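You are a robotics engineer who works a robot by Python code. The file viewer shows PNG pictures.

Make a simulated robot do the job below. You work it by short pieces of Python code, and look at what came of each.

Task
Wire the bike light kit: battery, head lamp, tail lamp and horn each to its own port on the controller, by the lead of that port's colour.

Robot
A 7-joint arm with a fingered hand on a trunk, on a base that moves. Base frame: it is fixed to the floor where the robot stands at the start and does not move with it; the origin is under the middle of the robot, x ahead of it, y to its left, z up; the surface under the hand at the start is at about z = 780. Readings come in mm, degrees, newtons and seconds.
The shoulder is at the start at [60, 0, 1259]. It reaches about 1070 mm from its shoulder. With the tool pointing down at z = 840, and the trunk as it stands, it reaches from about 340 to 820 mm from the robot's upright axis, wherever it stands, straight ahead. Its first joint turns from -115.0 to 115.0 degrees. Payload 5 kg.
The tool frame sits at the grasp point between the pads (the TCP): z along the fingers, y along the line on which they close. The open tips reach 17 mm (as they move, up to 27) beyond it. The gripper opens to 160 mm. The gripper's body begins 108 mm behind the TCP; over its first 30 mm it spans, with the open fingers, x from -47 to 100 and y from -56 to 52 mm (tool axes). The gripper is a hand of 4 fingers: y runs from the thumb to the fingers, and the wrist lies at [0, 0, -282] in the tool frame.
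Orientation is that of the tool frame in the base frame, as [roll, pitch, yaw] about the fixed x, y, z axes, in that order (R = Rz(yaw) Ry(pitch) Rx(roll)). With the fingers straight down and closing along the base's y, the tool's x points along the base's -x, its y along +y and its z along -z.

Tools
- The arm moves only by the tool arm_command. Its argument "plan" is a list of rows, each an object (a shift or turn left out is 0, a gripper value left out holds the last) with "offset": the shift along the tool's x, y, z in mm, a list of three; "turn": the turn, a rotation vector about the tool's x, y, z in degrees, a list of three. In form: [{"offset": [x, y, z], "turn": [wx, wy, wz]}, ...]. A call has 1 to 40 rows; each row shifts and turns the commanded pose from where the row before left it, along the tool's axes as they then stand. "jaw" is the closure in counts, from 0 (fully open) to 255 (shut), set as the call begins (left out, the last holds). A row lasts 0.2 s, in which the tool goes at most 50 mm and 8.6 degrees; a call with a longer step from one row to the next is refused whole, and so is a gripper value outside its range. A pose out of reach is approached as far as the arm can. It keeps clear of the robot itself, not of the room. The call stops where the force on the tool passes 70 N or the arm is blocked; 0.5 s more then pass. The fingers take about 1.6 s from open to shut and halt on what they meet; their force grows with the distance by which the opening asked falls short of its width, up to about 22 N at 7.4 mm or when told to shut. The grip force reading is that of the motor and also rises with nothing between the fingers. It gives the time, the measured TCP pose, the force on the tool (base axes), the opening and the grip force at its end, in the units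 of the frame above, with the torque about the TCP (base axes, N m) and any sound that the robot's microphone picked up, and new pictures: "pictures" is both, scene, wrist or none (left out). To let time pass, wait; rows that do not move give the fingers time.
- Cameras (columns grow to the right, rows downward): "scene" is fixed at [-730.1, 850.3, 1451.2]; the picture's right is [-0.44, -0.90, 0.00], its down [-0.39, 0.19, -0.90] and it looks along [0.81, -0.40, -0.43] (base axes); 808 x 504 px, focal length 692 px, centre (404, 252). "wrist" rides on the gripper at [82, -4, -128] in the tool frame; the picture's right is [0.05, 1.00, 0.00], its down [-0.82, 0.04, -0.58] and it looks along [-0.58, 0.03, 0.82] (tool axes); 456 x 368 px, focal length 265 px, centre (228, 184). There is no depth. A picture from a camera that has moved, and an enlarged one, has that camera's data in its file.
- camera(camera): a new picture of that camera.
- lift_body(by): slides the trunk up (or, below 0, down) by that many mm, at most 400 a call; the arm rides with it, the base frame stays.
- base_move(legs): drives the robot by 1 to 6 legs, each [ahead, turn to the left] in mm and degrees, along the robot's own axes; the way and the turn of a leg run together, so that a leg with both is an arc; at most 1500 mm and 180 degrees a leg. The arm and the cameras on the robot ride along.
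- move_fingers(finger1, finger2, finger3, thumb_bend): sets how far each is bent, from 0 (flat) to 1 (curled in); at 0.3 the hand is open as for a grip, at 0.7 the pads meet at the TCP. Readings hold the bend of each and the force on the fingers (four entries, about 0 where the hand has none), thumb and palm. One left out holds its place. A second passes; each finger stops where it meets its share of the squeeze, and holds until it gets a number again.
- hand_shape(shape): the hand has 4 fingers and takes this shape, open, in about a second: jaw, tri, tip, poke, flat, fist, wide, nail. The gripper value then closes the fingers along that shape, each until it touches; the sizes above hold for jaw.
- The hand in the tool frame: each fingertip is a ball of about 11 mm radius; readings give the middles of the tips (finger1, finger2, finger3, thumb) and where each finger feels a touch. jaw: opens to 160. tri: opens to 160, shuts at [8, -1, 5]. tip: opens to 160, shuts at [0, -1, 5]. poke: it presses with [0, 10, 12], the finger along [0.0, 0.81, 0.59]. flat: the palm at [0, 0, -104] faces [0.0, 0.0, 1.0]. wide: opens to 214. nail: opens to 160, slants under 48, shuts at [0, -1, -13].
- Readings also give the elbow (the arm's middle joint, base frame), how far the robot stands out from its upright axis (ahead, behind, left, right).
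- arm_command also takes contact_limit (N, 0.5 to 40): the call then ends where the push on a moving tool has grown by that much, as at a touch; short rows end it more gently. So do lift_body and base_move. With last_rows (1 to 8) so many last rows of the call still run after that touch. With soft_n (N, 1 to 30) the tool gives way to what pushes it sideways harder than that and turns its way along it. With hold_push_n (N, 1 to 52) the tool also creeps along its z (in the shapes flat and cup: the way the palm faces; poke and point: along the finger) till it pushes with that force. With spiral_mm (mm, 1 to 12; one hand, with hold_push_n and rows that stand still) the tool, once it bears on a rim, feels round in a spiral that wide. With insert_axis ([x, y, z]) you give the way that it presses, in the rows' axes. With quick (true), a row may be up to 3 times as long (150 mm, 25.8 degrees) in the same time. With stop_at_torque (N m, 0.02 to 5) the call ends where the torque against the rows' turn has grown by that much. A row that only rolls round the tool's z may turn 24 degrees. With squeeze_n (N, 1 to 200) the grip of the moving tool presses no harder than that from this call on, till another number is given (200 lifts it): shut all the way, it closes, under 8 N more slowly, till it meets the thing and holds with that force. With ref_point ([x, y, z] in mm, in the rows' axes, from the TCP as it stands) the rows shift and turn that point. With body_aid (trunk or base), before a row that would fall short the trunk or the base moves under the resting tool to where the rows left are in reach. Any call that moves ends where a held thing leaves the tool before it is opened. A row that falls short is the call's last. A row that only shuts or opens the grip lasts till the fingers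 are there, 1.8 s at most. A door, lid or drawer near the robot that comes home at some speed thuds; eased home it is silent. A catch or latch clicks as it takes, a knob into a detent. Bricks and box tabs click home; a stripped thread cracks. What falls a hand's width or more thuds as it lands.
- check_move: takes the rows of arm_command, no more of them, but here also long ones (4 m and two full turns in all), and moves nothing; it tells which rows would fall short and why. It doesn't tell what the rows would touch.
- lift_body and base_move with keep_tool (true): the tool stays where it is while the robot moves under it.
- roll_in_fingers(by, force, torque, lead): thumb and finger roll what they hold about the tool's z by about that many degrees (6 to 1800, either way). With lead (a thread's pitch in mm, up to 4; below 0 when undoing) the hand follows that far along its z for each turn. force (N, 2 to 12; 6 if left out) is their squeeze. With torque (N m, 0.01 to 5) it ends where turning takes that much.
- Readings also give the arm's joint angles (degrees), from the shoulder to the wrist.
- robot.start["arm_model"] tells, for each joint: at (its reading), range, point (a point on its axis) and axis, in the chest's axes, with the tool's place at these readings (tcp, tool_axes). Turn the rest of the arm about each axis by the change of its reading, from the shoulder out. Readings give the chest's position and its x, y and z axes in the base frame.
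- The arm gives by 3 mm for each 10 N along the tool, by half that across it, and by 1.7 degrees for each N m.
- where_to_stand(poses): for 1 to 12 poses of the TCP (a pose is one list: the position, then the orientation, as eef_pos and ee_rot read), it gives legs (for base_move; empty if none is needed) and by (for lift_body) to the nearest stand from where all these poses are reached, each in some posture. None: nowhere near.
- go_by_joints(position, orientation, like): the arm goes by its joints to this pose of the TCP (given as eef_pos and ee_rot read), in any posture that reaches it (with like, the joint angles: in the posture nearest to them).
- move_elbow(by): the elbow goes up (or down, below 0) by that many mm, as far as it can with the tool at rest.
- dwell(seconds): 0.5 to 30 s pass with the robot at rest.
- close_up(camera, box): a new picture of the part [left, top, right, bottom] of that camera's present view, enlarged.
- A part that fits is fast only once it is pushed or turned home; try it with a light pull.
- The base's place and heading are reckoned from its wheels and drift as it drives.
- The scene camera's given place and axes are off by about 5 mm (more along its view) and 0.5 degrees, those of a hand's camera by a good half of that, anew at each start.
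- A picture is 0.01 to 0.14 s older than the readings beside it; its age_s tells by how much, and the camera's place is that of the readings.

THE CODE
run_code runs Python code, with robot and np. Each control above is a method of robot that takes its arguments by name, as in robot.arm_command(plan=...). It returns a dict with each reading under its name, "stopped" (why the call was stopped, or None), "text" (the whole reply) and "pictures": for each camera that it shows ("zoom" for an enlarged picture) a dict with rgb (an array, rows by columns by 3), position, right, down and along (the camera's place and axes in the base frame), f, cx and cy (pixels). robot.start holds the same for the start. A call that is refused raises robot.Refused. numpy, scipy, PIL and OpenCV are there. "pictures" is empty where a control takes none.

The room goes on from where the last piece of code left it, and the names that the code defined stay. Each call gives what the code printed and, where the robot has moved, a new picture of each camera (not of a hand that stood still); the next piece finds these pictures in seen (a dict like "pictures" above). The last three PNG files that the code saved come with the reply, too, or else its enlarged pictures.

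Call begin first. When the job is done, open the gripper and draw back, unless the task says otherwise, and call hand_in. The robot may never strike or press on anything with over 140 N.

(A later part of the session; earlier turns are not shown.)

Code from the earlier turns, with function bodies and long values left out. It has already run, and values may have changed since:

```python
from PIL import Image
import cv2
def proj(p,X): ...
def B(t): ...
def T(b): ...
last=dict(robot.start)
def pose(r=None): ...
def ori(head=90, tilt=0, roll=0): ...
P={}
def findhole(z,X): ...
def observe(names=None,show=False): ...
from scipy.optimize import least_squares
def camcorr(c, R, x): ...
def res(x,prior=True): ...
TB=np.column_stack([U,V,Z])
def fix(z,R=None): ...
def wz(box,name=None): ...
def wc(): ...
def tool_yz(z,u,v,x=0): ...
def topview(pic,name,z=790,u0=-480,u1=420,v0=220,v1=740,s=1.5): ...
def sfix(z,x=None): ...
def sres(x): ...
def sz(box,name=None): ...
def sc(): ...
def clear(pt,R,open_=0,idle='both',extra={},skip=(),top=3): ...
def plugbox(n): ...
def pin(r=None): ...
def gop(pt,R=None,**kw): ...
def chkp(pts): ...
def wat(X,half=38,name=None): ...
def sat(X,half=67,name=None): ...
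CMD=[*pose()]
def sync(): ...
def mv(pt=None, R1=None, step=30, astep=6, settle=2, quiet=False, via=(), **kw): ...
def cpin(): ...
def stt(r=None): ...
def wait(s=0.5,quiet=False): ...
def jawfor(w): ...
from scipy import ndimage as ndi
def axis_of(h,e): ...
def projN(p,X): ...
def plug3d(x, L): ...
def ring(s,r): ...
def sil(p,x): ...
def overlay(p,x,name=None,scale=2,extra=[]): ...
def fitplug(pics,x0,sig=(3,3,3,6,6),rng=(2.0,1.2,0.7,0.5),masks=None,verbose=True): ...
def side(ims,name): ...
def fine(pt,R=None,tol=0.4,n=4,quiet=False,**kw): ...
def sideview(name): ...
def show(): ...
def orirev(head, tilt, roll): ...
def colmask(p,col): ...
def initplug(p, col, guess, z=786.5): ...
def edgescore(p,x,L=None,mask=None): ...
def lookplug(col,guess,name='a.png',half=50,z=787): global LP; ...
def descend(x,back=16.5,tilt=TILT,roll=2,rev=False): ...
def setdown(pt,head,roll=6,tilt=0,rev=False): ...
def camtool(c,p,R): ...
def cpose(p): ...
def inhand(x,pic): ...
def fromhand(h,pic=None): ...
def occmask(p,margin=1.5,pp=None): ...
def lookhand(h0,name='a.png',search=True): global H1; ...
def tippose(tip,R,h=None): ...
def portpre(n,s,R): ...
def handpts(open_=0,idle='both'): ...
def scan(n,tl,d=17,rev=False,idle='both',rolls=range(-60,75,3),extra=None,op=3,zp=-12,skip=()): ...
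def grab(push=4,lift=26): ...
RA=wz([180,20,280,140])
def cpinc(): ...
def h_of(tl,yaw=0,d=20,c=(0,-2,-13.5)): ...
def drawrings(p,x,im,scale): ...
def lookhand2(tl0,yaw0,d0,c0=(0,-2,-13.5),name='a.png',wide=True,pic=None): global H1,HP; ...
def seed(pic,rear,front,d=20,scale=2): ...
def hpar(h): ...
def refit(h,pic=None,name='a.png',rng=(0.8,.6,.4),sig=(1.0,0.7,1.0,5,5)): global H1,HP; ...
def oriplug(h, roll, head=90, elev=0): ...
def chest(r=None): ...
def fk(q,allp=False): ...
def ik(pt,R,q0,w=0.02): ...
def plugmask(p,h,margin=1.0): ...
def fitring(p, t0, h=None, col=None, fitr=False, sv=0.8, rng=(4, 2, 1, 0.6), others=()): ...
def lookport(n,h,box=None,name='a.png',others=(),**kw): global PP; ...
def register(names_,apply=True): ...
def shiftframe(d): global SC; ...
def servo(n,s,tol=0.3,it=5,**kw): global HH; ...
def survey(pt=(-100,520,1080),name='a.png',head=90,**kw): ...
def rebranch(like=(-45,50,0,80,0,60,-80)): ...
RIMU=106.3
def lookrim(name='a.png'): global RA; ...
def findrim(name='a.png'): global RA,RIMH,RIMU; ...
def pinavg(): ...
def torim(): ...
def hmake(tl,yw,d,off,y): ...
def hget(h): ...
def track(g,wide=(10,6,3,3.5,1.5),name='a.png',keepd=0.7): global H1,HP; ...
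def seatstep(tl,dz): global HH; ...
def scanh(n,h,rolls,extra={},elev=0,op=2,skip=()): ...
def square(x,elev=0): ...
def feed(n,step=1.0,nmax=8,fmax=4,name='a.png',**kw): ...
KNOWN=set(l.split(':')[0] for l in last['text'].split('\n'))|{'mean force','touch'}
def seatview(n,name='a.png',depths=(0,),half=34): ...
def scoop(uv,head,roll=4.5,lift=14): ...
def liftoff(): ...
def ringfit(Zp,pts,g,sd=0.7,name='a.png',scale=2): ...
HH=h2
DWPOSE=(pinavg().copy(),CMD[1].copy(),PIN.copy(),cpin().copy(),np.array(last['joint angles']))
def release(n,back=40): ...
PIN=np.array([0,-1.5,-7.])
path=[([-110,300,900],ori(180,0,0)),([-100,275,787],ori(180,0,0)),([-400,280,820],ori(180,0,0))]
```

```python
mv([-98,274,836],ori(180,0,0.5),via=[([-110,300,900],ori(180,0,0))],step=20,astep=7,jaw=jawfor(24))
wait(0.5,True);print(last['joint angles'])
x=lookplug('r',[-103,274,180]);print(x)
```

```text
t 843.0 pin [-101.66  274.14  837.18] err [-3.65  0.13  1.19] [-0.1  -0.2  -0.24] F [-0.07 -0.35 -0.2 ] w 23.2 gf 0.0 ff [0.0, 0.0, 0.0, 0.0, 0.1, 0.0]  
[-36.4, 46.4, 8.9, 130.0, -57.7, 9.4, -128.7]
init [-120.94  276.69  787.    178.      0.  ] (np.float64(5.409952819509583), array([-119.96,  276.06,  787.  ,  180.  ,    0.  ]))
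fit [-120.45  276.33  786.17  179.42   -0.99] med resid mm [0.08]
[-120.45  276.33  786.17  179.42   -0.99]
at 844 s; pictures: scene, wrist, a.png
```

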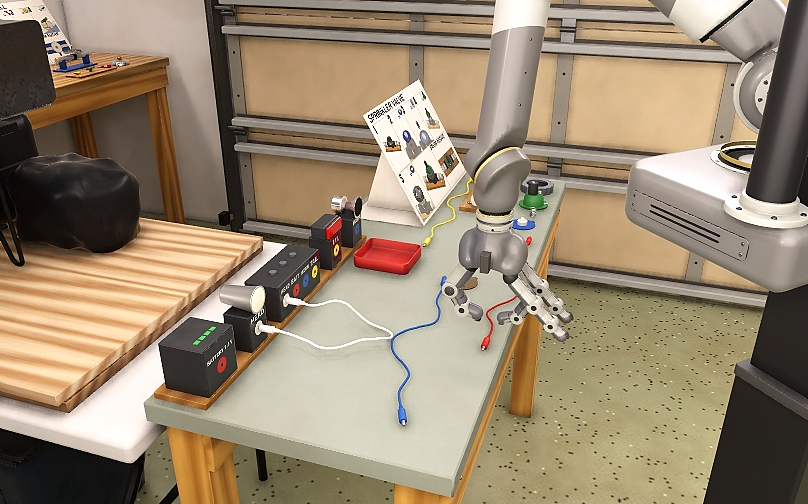

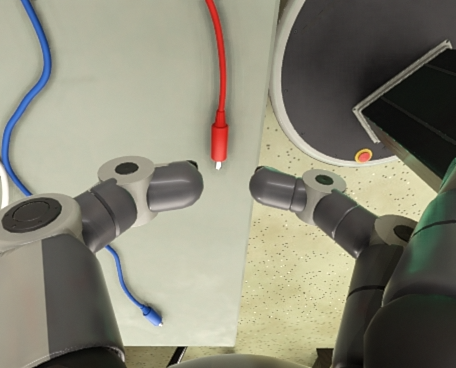

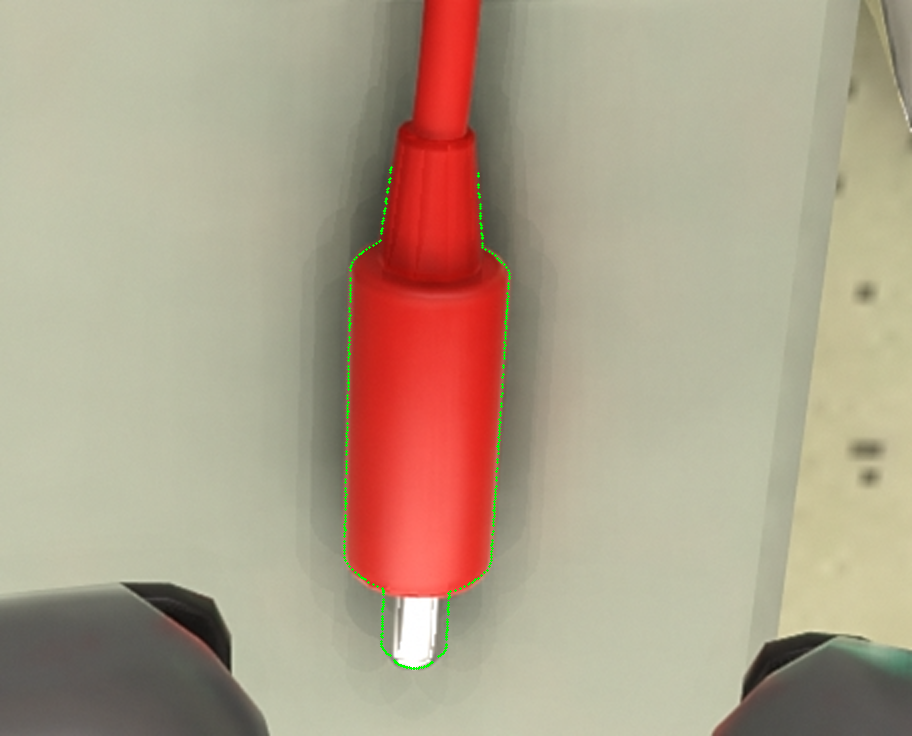

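```python
descend(x,back=15.5,tilt=0,roll=0.5)
grab(lift=60)
COL='r'
HH=lookhand((np.array([-18,-1,-7.]),np.array([-1,0,0.])))
print(hget(HH))
z=sat([-60,275,820],110);Image.fromarray(z['rgb']).save('b.png')
```

```text
t 848.7 pin [-106.08  276.21  784.88] err [0. 0. 0.] [0. 0. 0.] F [ 0.08 -0.92  1.7 ] w 24.1 gf 0.1 ff [0.0, 1.0, 0.0, 0.0, 1.5, 0.1] STOP: stopped in row 11: the force on the tool changed by as much as was asked; the commanded pose now lies on the row's line, as far along as the tool got {'touch': [None, [-2.0, 15.4, -1.4], None, [0.2, -25.2, -2.4]]}
off target [-1.13  0.1 ]
nail [[30.2, 123.5, -14.3], [0.1, 22.2, -12.1], [-30.4, 124.0, -15.3], [-0.5, -24.7, -14.0]] w 24.1 gf 0.1 [0.0, 1.0, 0.0, 0.0, 1.5, 0.1] [None, [-2.0, 15.4, -1.4], None, [0.2, -25.2, -2.4]]
nail [[30.2, 123.5, -14.3], [0.1, 22.2, -12.1], [-30.4, 124.0, -15.3], [-0.5, -24.7, -14.0]] w 24.0 gf 0.1 [0.0, 0.6, 0.1, 0.0, 2.7, 0.0] [None, [-2.8, 16.1, -0.7], None, [-0.1, -24.1, -1.8]]
nail [[29.8, 103.3, 0.5], [0.3, 11.6, -13.0], [-29.9, 103.5, 1.5], [0.2, -18.0, -15.4]] w 7.5 gf 5.3 [0.0, 6.1, 0.0, 0.1, 7.1, 0.1] [None, [0.4, 7.5, -7.2], None, [-0.5, -13.1, -7.0]]
nail [[29.8, 99.8, 2.4], [-0.1, 10.9, -12.0], [-30.2, 101.6, 2.1], [0.0, -18.1, -14.4]] w 5.2 gf 5.3 [0.1, 3.7, 0.1, 0.0, 3.7, 0.1] [None, [-0.5, 2.9, -9.6], None, [0.3, -8.3, -10.7]]
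in hand [-15.66  -1.33  -7.5 ] tip [-25.16  -1.25  -7.6 ] tilt -0.6 yaw 0.4
[-0.62  0.43 14.59 -6.46 -1.43]
at 856 s; pictures: scene, wrist, a.png, b.png
```

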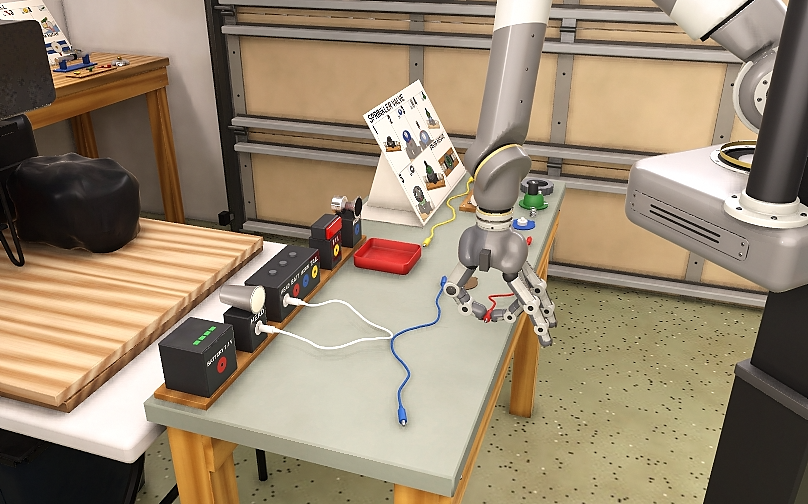

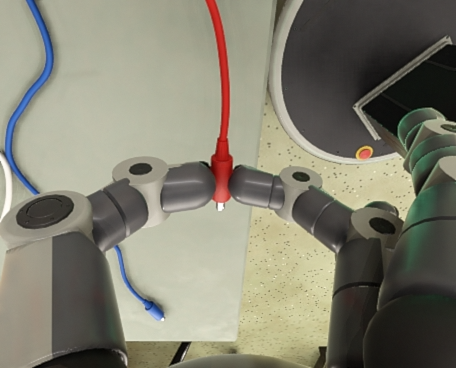

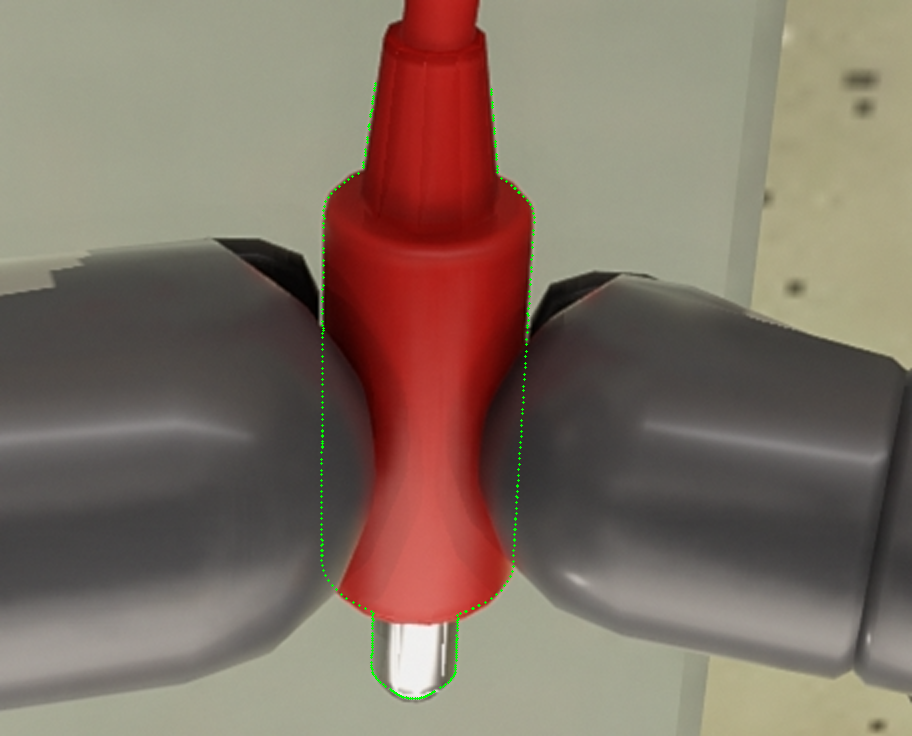

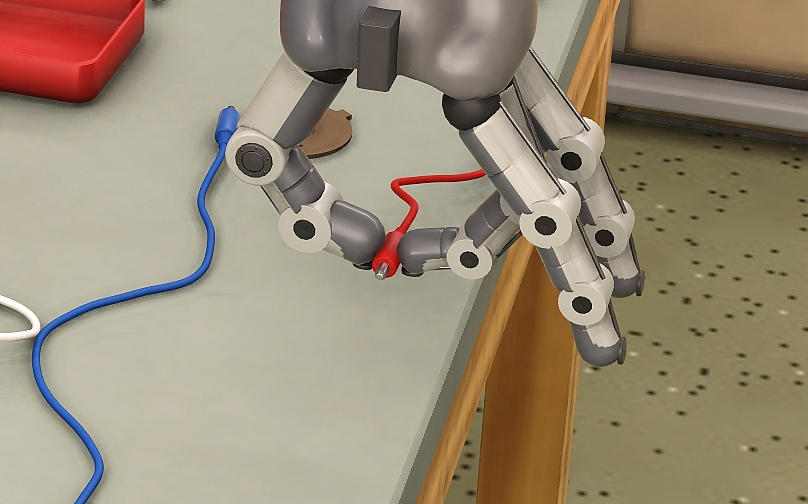

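```python
mv([-385,292,820],ori(180,0,2),via=[([-150,285,825],None)],step=12)
z=sat([60,300,790],130);Image.fromarray(z['rgb']).save('a.png')
```

```text
t 861.6 pin [-385.89  293.36  820.65] err [-0.86  1.38  0.64] [ 0.2  -0.3  -0.14] F [ 0.71 -0.56 -0.9 ] w 5.2 gf 5.3 ff [0.0, 3.7, 0.0, 0.1, 3.6, 0.0]  {'touch': [None, [-0.2, 3.2, -9.2], None, [-0.1, -8.4, -10.5]]}
at 862 s; pictures: scene, wrist, a.png
```

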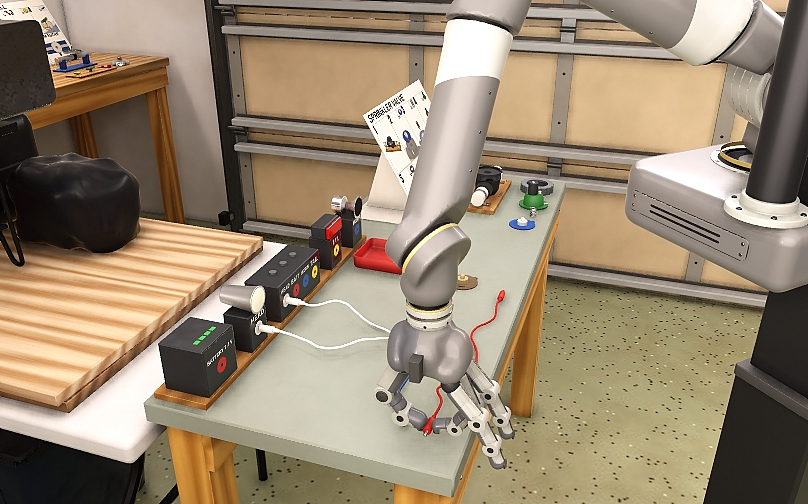

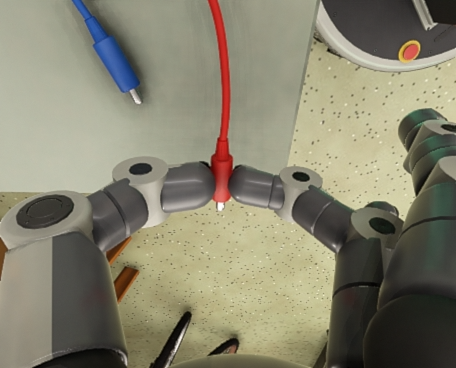

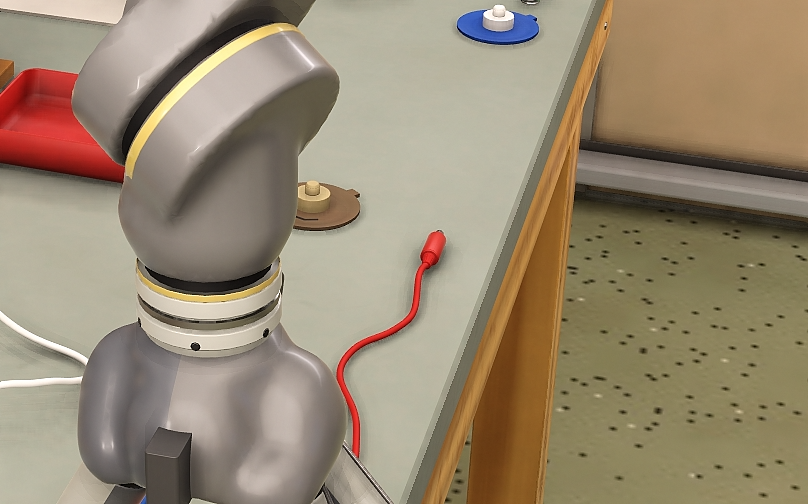

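```python
setdown([-404,292],180,roll=1)
mv(cpin()+[30,10,60],step=15,quiet=True)
r=chkp([([-150,330,930],ori(90,0,0)),([30,300,900],ori(0,0,0)),([40,285,787],ori(0,0,0))])
mv([35,287,880],ori(0,0,0.5),via=[([-150,330,930],ori(90,0,0))],step=25,astep=8)
wait(0.5,True);A=wc();topview(A,'a.png',z=785,u0=-100,u1=200,v0=230,v1=460,s=3.5)
print(last['joint angles'])
```

```text
t 866.6 pin [-403.92  292.12  784.68] err [0. 0. 0.] [0. 0. 0.] F [1.13 0.44 0.9 ] w 5.5 gf 5.0 ff [0.0, 4.2, 0.0, 0.1, 4.2, 0.0] STOP: stopped in row 10: the force on the tool changed by as much as was asked; the commanded pose now lies on the row's line, as far along as the tool got {'touch': [None, [-0.5, 3.0, -8.5], None, [0.4, -8.3, -9.2]]}
9 every row is in reach

t 878.2 pin [ 35.88 285.39 877.89] err [ 0.87 -1.61 -2.11] [ 0.    0.1  -0.24] F [-0.21  0.21 -0.2 ] w 23.4 gf 0.1 ff [0.0, 0.0, 0.1, 0.0, 0.1, 0.0]  
[-28.8, 40.4, -4.0, 127.5, 10.2, 13.8, -35.1]
at 879 s; pictures: scene, wrist, a.png
```

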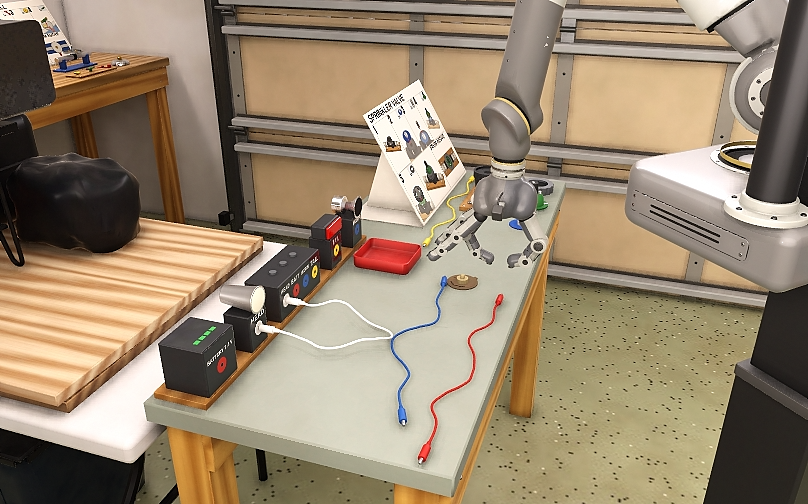

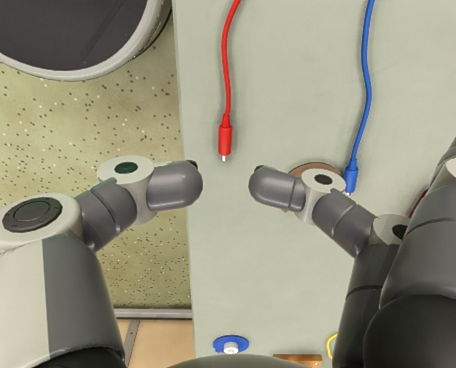

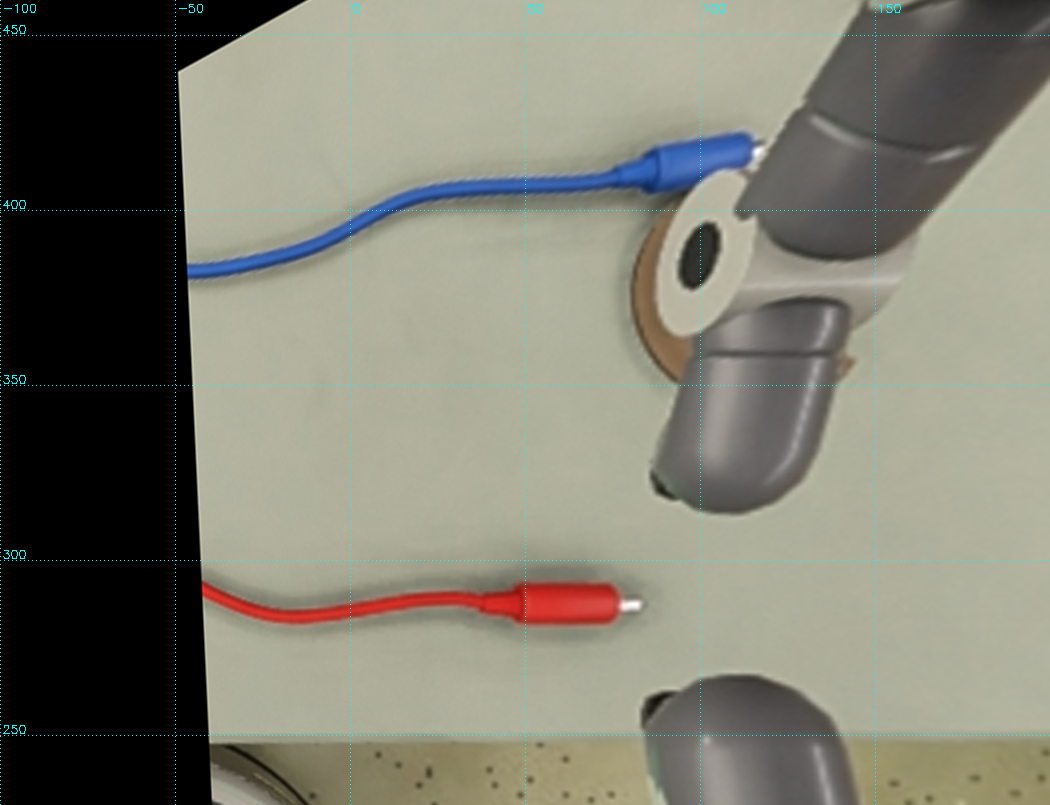

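```python
mv([35,406,870],ori(3,0,3),step=20,quiet=True)
scoop([35,406],3,roll=3,lift=12)
mv([-5,468,800],ori(8,0,5),step=6,contact_limit=3)
z=sat([30,450,800],130);Image.fromarray(z['rgb']).save('a.png')
```

```text
t 887.4 pin [ 35.63 405.95 787.12] err [0. 0. 0.] [0. 0. 0.] F [-0.14  0.28  2.1 ] w 23.4 gf 0.1 ff [0.0, 0.1, 0.1, 0.0, 1.9, 0.0] STOP: stopped in row 10: the force on the tool changed by as much as was asked; the commanded pose now lies on the row's line, as far along as the tool got {'touch': [None, None, None, [0.1, -24.8, -2.4]]}
nail [[29.9, 122.4, -12.3], [0.1, 22.3, -11.3], [-30.1, 124.3, -15.0], [0.2, -23.8, -14.4]] w 23.4 gf 0.1 [0.0, 0.1, 0.1, 0.0, 1.9, 0.0] [None, None, None, [0.1, -24.8, -2.4]]
nail [[30.6, 113.0, -5.0], [0.4, 7.4, -10.3], [-29.9, 107.0, -3.3], [-0.1, -13.0, -12.9]] w 0.1 gf 4.3 [0.0, 0.0, 2.1, 0.1, 0.6, 0.0] [None, None, [-30.0, 107.8, 6.7], [-0.2, -13.2, -2.2]]
t 892.4 pin [ 36.23 404.26 797.92] err [ 0.52 -2.33  0.1 ] [-0.  -0.   0.2] F [-0.14 -0.28 -0.2 ] w 0.1 gf 3.7 ff [0.0, 0.0, 0.1, 0.1, 0.0, 0.0]  
nail [[30.5, 114.1, -5.1], [0.4, 7.4, -10.3], [-30.1, 104.7, -1.0], [-0.1, -13.0, -12.9]] w 0.1 gf 4.0 [0.0, 0.0, 0.0, 0.0, 0.0, 0.0] None
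t 896.7 pin [ -4.4  464.91 799.93] err [ 0.55 -3.06 -0.06] [0.25 0.34 0.26] F [-0.98 -0.72  0.7 ] w 0.1 gf 4.2 ff [0.0, 0.0, 0.1, 0.0, 0.1, 0.1]
at 897 s; pictures: scene, wrist, a.png
```

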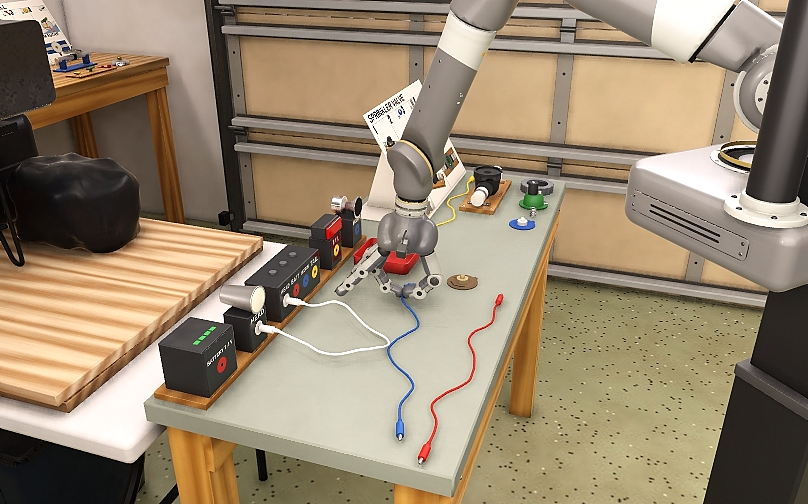

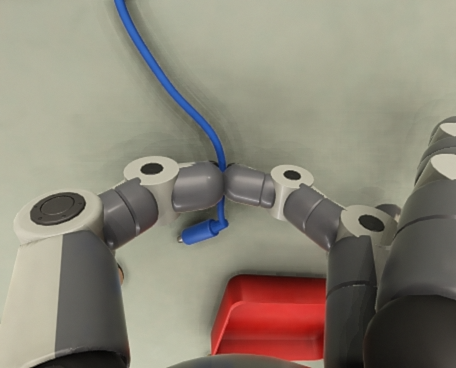

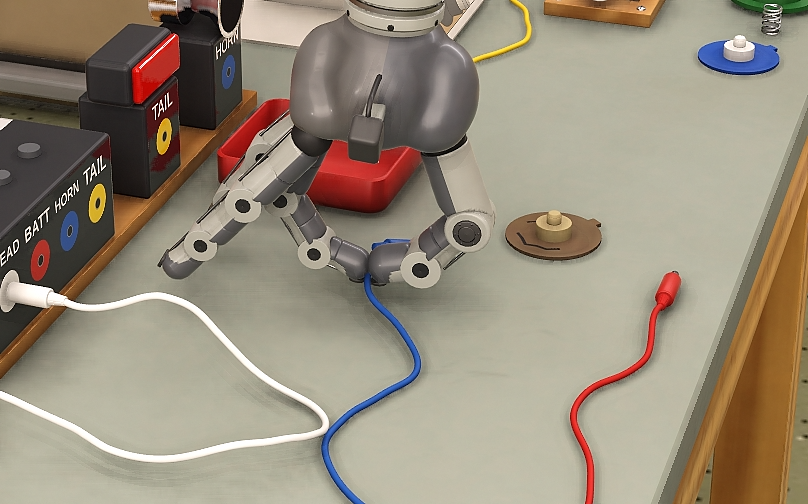

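```python
mv([-5,478,803],step=5,quiet=True)
mv([-28,460,800],step=5,contact_limit=3,quiet=True)
mv(cpin()+[0,0,-6],step=3,quiet=True)
mv(jaw=jawfor(24),settle=6,quiet=True)
mv(cpin()+[0,0,70],step=10,quiet=True)
z=sat([30,420,800],130);Image.fromarray(z['rgb']).save('b.png')
mv([58,287,836],ori(0,0,0.5),via=[([58,287,870],ori(0,0,0.5))],step=20)
wait(0.5,True)
x=lookplug('r',[62,287,0]);print(x)
```

```text
t 907.9 pin [ 57.48 285.29 837.49] err [-0.56 -1.71  1.49] [-0.    0.2   0.46] F [ 0.36 -0.21  0.1 ] w 24.0 gf 0.2 ff [0.0, 0.1, 0.0, 0.0, 0.1, 0.1]  
init [ 71.94 287.81 787.    -2.     0.  ] (np.float64(5.092456868315426), array([ 71.45, 288.12, 787.  ,   0.  ,   0.  ]))
fit [ 71.69 288.28 786.12  -0.03  -1.08] med resid mm [0.08]
[ 71.69 288.28 786.12  -0.03  -1.08]
at 908 s; pictures: scene, wrist, b.png, a.png
```

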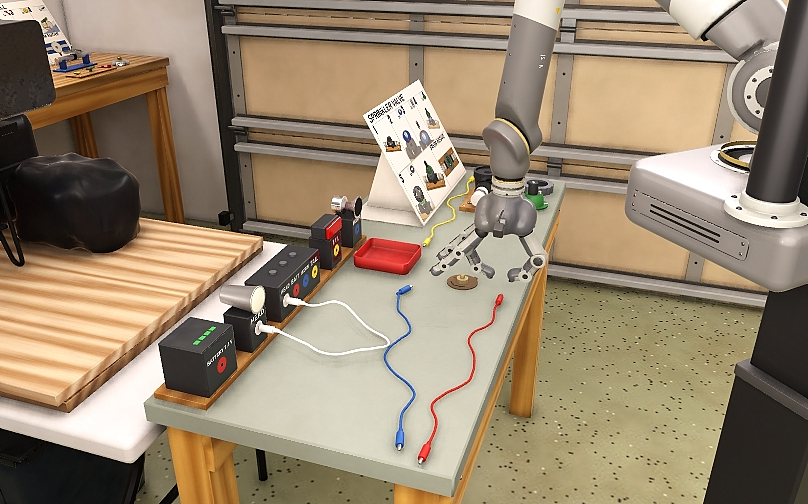

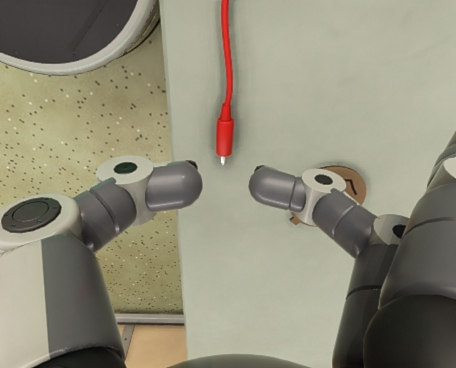

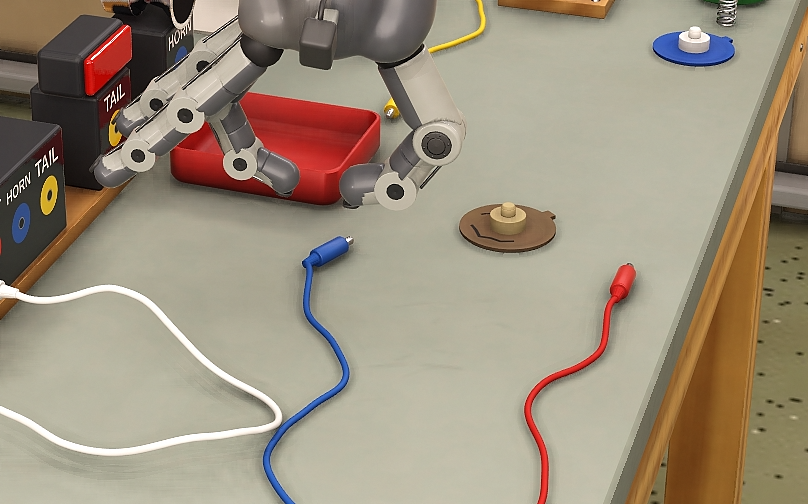

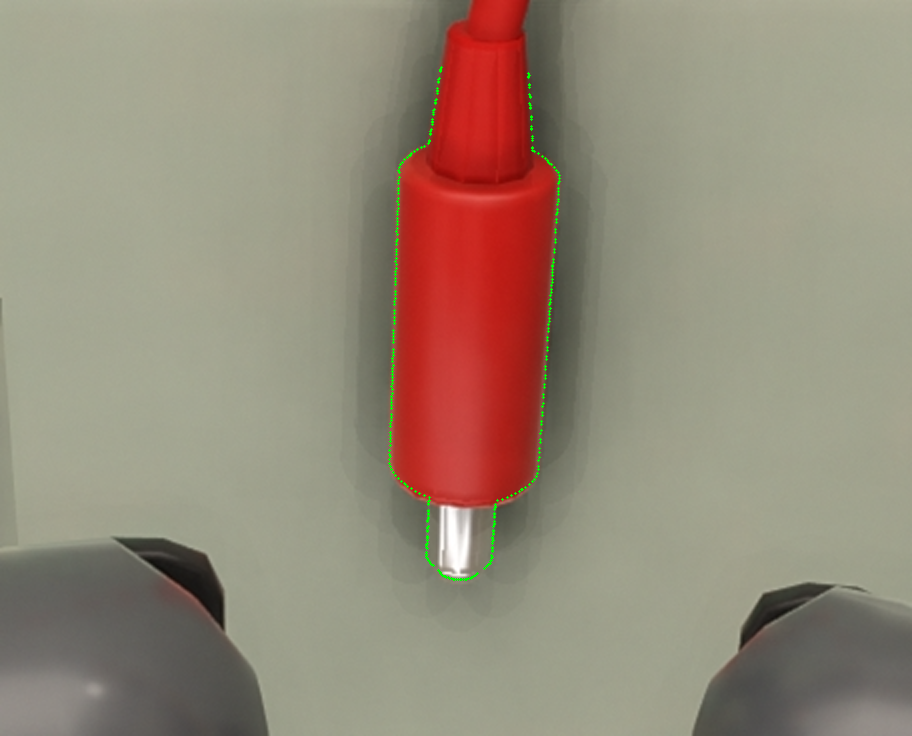

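```python
x2=x.copy();x2[3]+=4;x2[1]+=17.5*np.sin(np.radians(4))
descend(x2,back=17.5,tilt=0,roll=0.5)
grab(lift=50)
COL='r'
HH=lookhand((np.array([-18,-1,-7.]),np.array([-1,0,0.])))
print(hget(HH))
z=sat([60,340,800],110);Image.fromarray(z['rgb']).save('b.png')
```

```text
t 913.4 pin [ 54.87 287.68 785.19] err [0. 0. 0.] [0. 0. 0.] F [-0.34 -0.78  2.3 ] w 24.4 gf 0.0 ff [0.0, 0.5, 0.0, 0.0, 1.0, 0.1] STOP: stopped in row 11: the force on the tool changed by as much as was asked; the commanded pose now lies on the row's line, as far along as the tool got {'touch': [None, [-3.7, 17.1, -0.8], None, [0.5, -24.8, -1.8]]}
off target [ 0.64 -0.66]
nail [[29.8, 121.0, -10.6], [-0.2, 22.5, -11.6], [-29.9, 125.2, -15.5], [0.2, -25.3, -12.6]] w 24.4 gf 0.0 [0.0, 0.5, 0.0, 0.0, 1.0, 0.1] [None, [-3.7, 17.1, -0.8], None, [0.5, -24.8, -1.8]]
nail [[29.8, 121.0, -10.6], [-0.2, 22.5, -11.6], [-29.9, 125.2, -15.5], [0.0, -24.9, -14.1]] w 24.0 gf 0.0 [0.0, 0.4, 0.0, 0.1, 3.3, 0.0] [None, [-4.7, 17.6, -1.0], None, [-0.5, -23.9, -1.7]]
nail [[29.4, 114.5, -6.4], [-0.2, 11.9, -11.6], [-30.3, 113.9, -6.1], [-0.1, -16.3, -13.8]] w 6.0 gf 4.9 [3.4, 3.1, 3.3, 0.0, 5.6, 0.1] [[29.9, 113.3, 2.6], [-0.6, 4.4, -9.0], [-30.3, 112.8, 2.4], [1.1, -12.4, -6.4]]
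nail [[30.3, 105.1, 0.2], [-0.2, 11.9, -11.6], [-29.9, 101.4, 2.1], [-0.1, -16.3, -13.8]] w 5.5 gf 5.7 [0.0, 3.6, 0.1, 0.1, 3.8, 0.1] [None, [-0.2, 3.4, -8.6], None, [0.2, -6.6, -9.3]]
in hand [-18.9   -0.45  -6.06] tip [-28.39  -0.52  -6.16] tilt -0.6 yaw -0.4
[-0.61 -0.44 17.81 -7.93 -0.31]
at 921 s; pictures: scene, wrist, a.png, b.png
```

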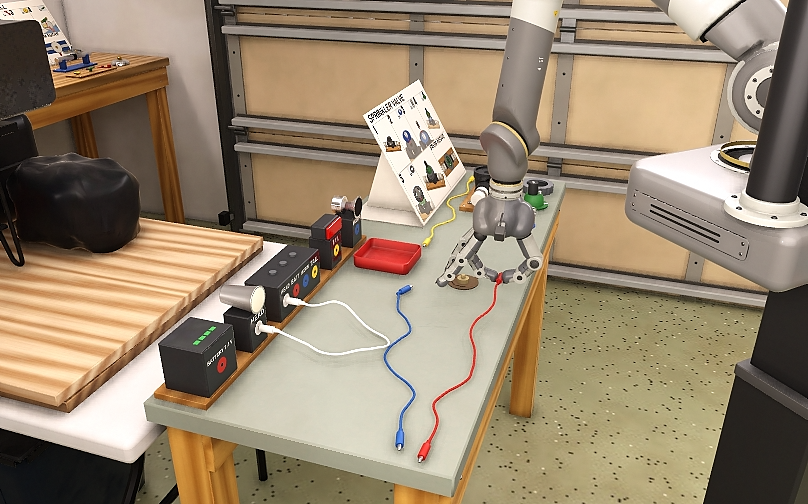

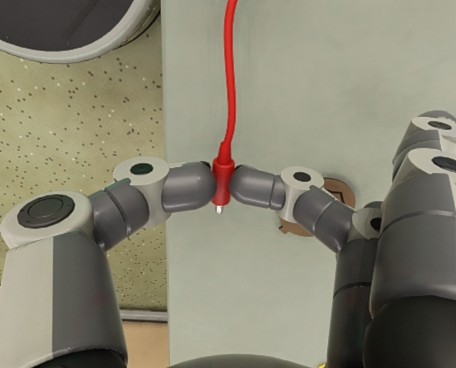

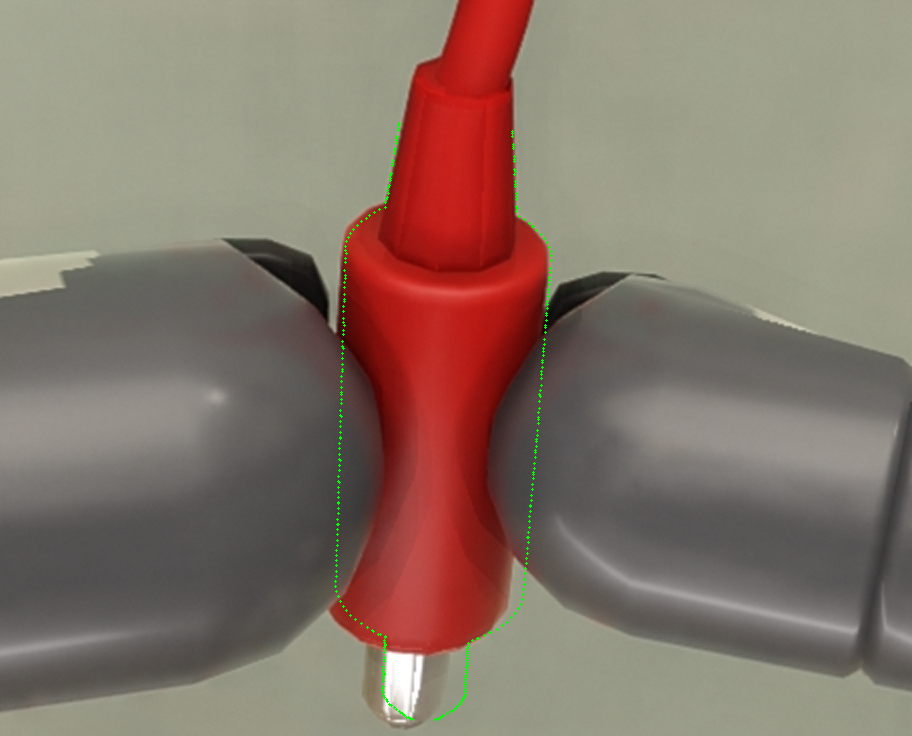

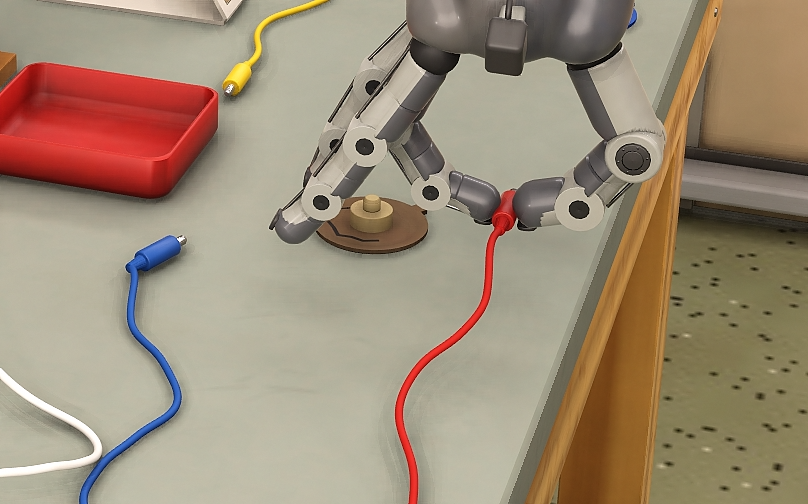

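```python
HH=track([0,-3.5,18,-7,-0.5],wide=(4,3,1.5,1.5,1),name='b.png')
mv([150,288,960],ori(0,0,0),step=12,quiet=True)
mv([60,400,990],ori(30,0,0),step=12,astep=4,quiet=True)
z=sat([-80,380,850],200);Image.fromarray(z['rgb']).save('c.png')
mv([RIMU,560,845],ori(93,2,0),via=[([90,540,900],ori(80,0,0))],step=12,astep=4)
print(findrim())
z=sat([-50,440,820],220);Image.fromarray(z['rgb']).save('a.png')
```

```text
tilt -0.6 yaw -2.5 d 17.1 off -6.7 y -0.8 tip [-27.7   -1.93  -7.37]
t 932.8 pin [ 97.51 556.3  844.39] err [-2.15 -3.66 -0.6 ] [0.39 0.12 0.16] F [0.57 0.01 0.  ] w 5.5 gf 5.0 ff [0.0, 3.8, 0.0, 0.0, 3.8, 0.1]  {'touch': [None, [-0.1, 3.3, -8.9], None, [-0.6, -8.1, -9.1]]}
rim u 91.7 head 85.6 n 28 plug u 96.3
-4.597102387483304
at 933 s; pictures: scene, wrist, b.png, c.png, a.png
```

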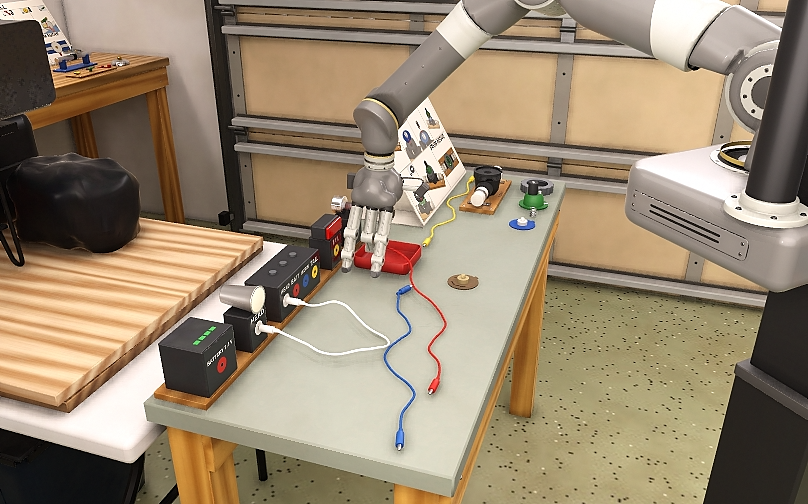

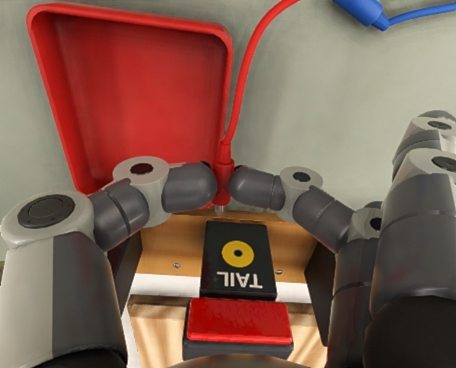

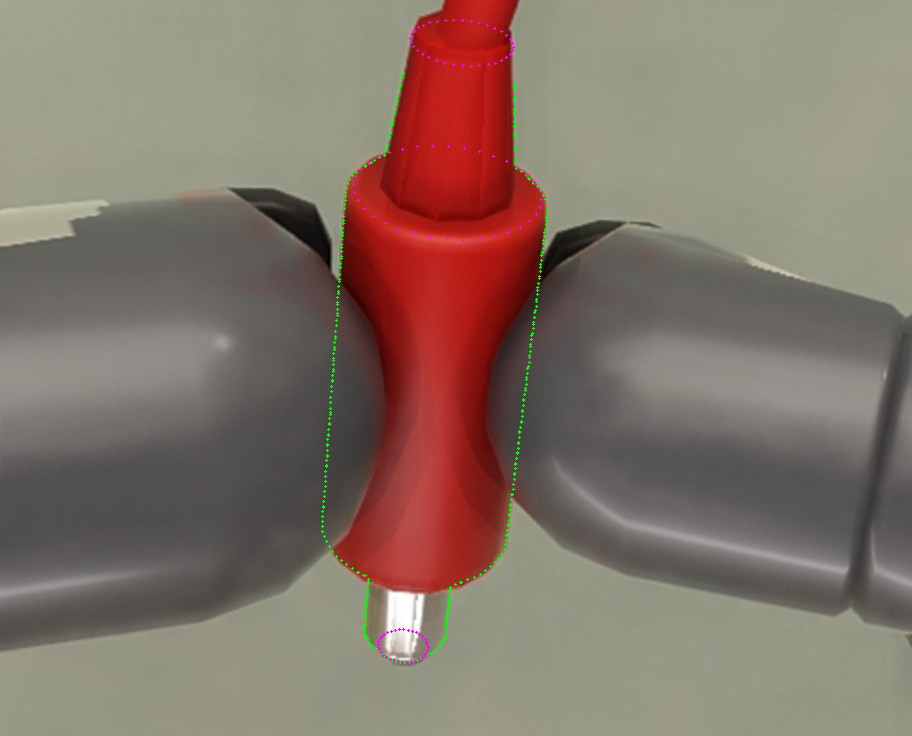

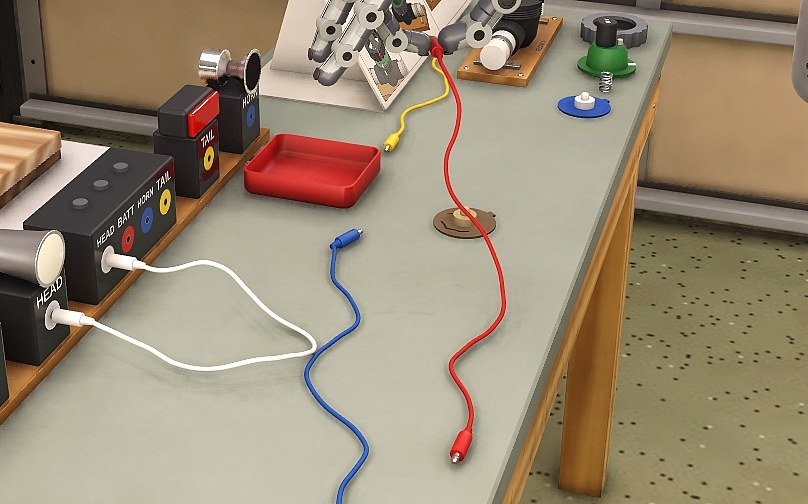

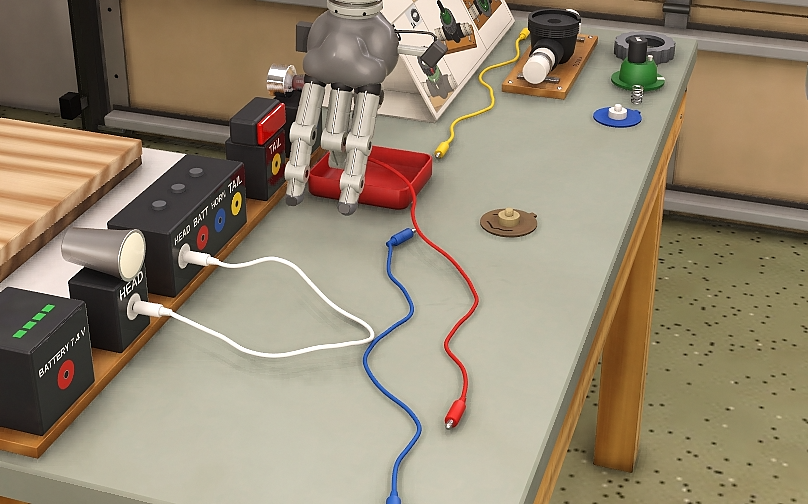

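```python
def findrim(name=None,u0=None):
    global RA,RIMU,RIMH
    u0=RIMU if u0 is None else u0
    RA=wz([150,10,285,150]);m=colmask(RA,'r').astype(np.float32)
    hsv=cv2.cvtColor(RA['rgb'],cv2.COLOR_RGB2HSV);grey=((hsv[...,1]<90)&(hsv[...,2]<175)).astype(np.float32)
    pts=[];us=np.arange(u0-10,u0+12,0.1);v0=pin()[1]
    for v in np.arange(508,v0+10,2.):
        q=projN(RA,np.column_stack([us,0*us+v,0*us+807])@TB.T)-0.5
        if q[:,1].min()<2 or q[:,1].max()>RA['rgb'].shape[0]-3:continue
        a=ndi.map_coordinates(m,[q[:,1],q[:,0]],order=1);g=ndi.map_coordinates(grey,[q[:,1],q[:,0]],order=1)
        for i in range(len(us)-60,15,-1):
            if a[i:].min()>0.5 and a[i-1]<=0.5 and g[i-15:i-4].min()>0.5:pts.append((v,us[i]));break
    pts=np.array(pts)
    p,R=cpose(RA);pu=T(p+R@np.array([0,hpar(HH)[3][1],-7]))[0]
    if len(pts)>=8:
        f=least_squares(lambda x:np.append(x[0]+x[1]*(pts[:,0]-v0)-pts[:,1],x[1]*5),[u0,0],loss='cauchy',f_scale=0.3).x
        if COL!='r' or abs(f[0]+1.5-u0)<2.5: RIMU=f[0]+1.5;RIMH=90-np.degrees(f[1])
        else: print('ignored',f[0]+1.5)
    print('rim u %.1f head %.1f n %d plug u %.1f'%(RIMU,RIMH,len(pts),pu))
    if name:
        im=cv2.resize(RA['rgb'],None,fx=2,fy=2)
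        for v,u in pts:
            a=proj(RA,B([u,v,807]))*2;cv2.circle(im,(int(a[0]),int(a[1])),2,(0,255,0),-1)
        Image.fromarray(im).save(name)
    return RIMU-pu
RIMU=99.6;RIMH=89.3
mv(cpin()+[-12,3,-12],ori(92,2,0),step=5,quiet=True);wait(0.5,True)
print(findrim('a.png'))
```

```text
rim u 98.0 head 89.2 n 27 plug u 84.1
13.94670653965035
at 935 s; pictures: scene, wrist, a.png
```

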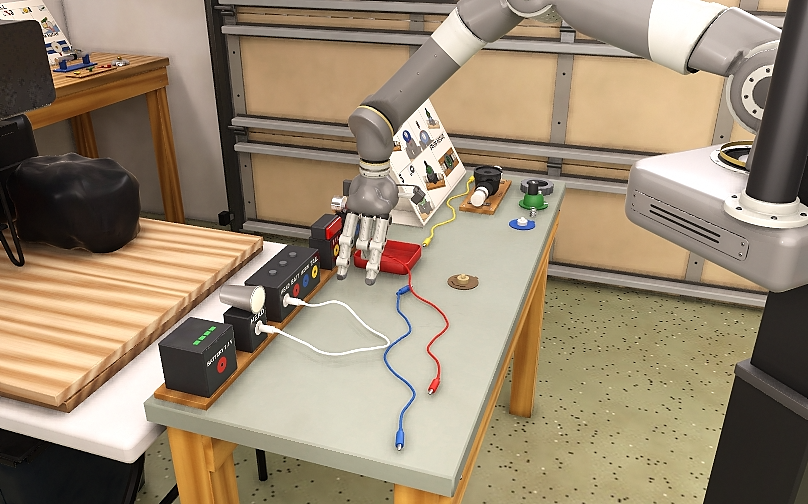

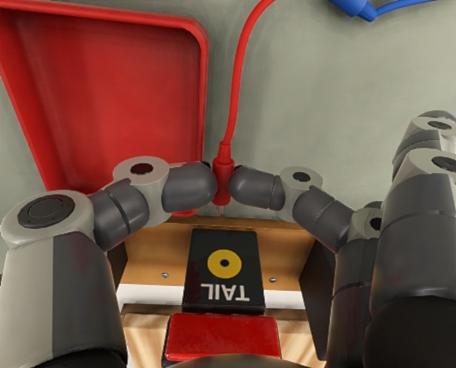

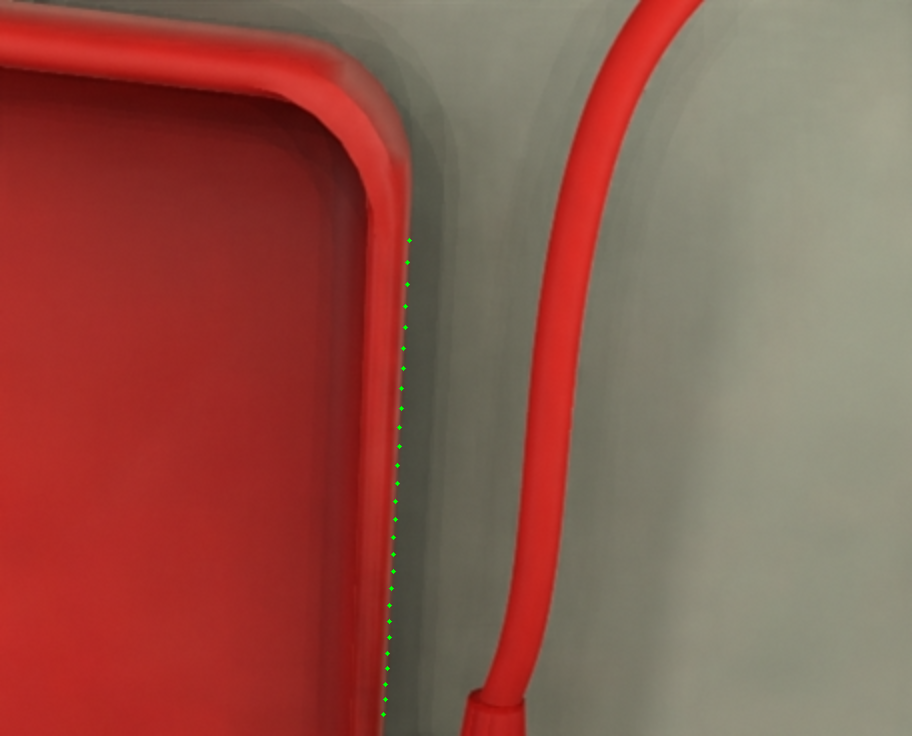

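```python
RIMU=98.8
def plugu():
    p,R=pose();return T(p+R@np.array([0,hpar(HH)[3][1],-7]))[0]
def rimview(name='a.png'):
    z=wz([165,20,285,220]);im=cv2.resize(z['rgb'],None,fx=2,fy=2)
    p,R=cpose(z);c=T(p+R@np.array([0,hpar(HH)[3][1],-7]))
    for v in np.arange(495,612,3.):
        a=proj(z,B([c[0]+(v-c[1])*np.cos(np.radians(RIMH)),v,807]))*2;cv2.circle(im,(int(a[0]),int(a[1])),1,(0,255,0),-1)
    Image.fromarray(im).save(name);print('plug u',c)
mv(cpin()+[14.7,0,822-pin()[2]],ori(RIMH+2.5,2,0),step=4,settle=3)
wait(0.5,True);rimview()
```

```text
t 936.6 pin [ 97.61 560.29 822.39] err [-4.76 -2.73  1.39] [-0.11  0.2   0.43] F [-0.7  -0.43  0.1 ] w 5.5 gf 5.1 ff [0.1, 3.7, 0.0, 0.0, 3.7, 0.1]  {'touch': [None, [0.7, 3.0, -9.0], None, [-0.2, -8.2, -8.3]]}
plug u [ 97.81 561.19 820.96]
at 937 s; pictures: scene, wrist, a.png
```

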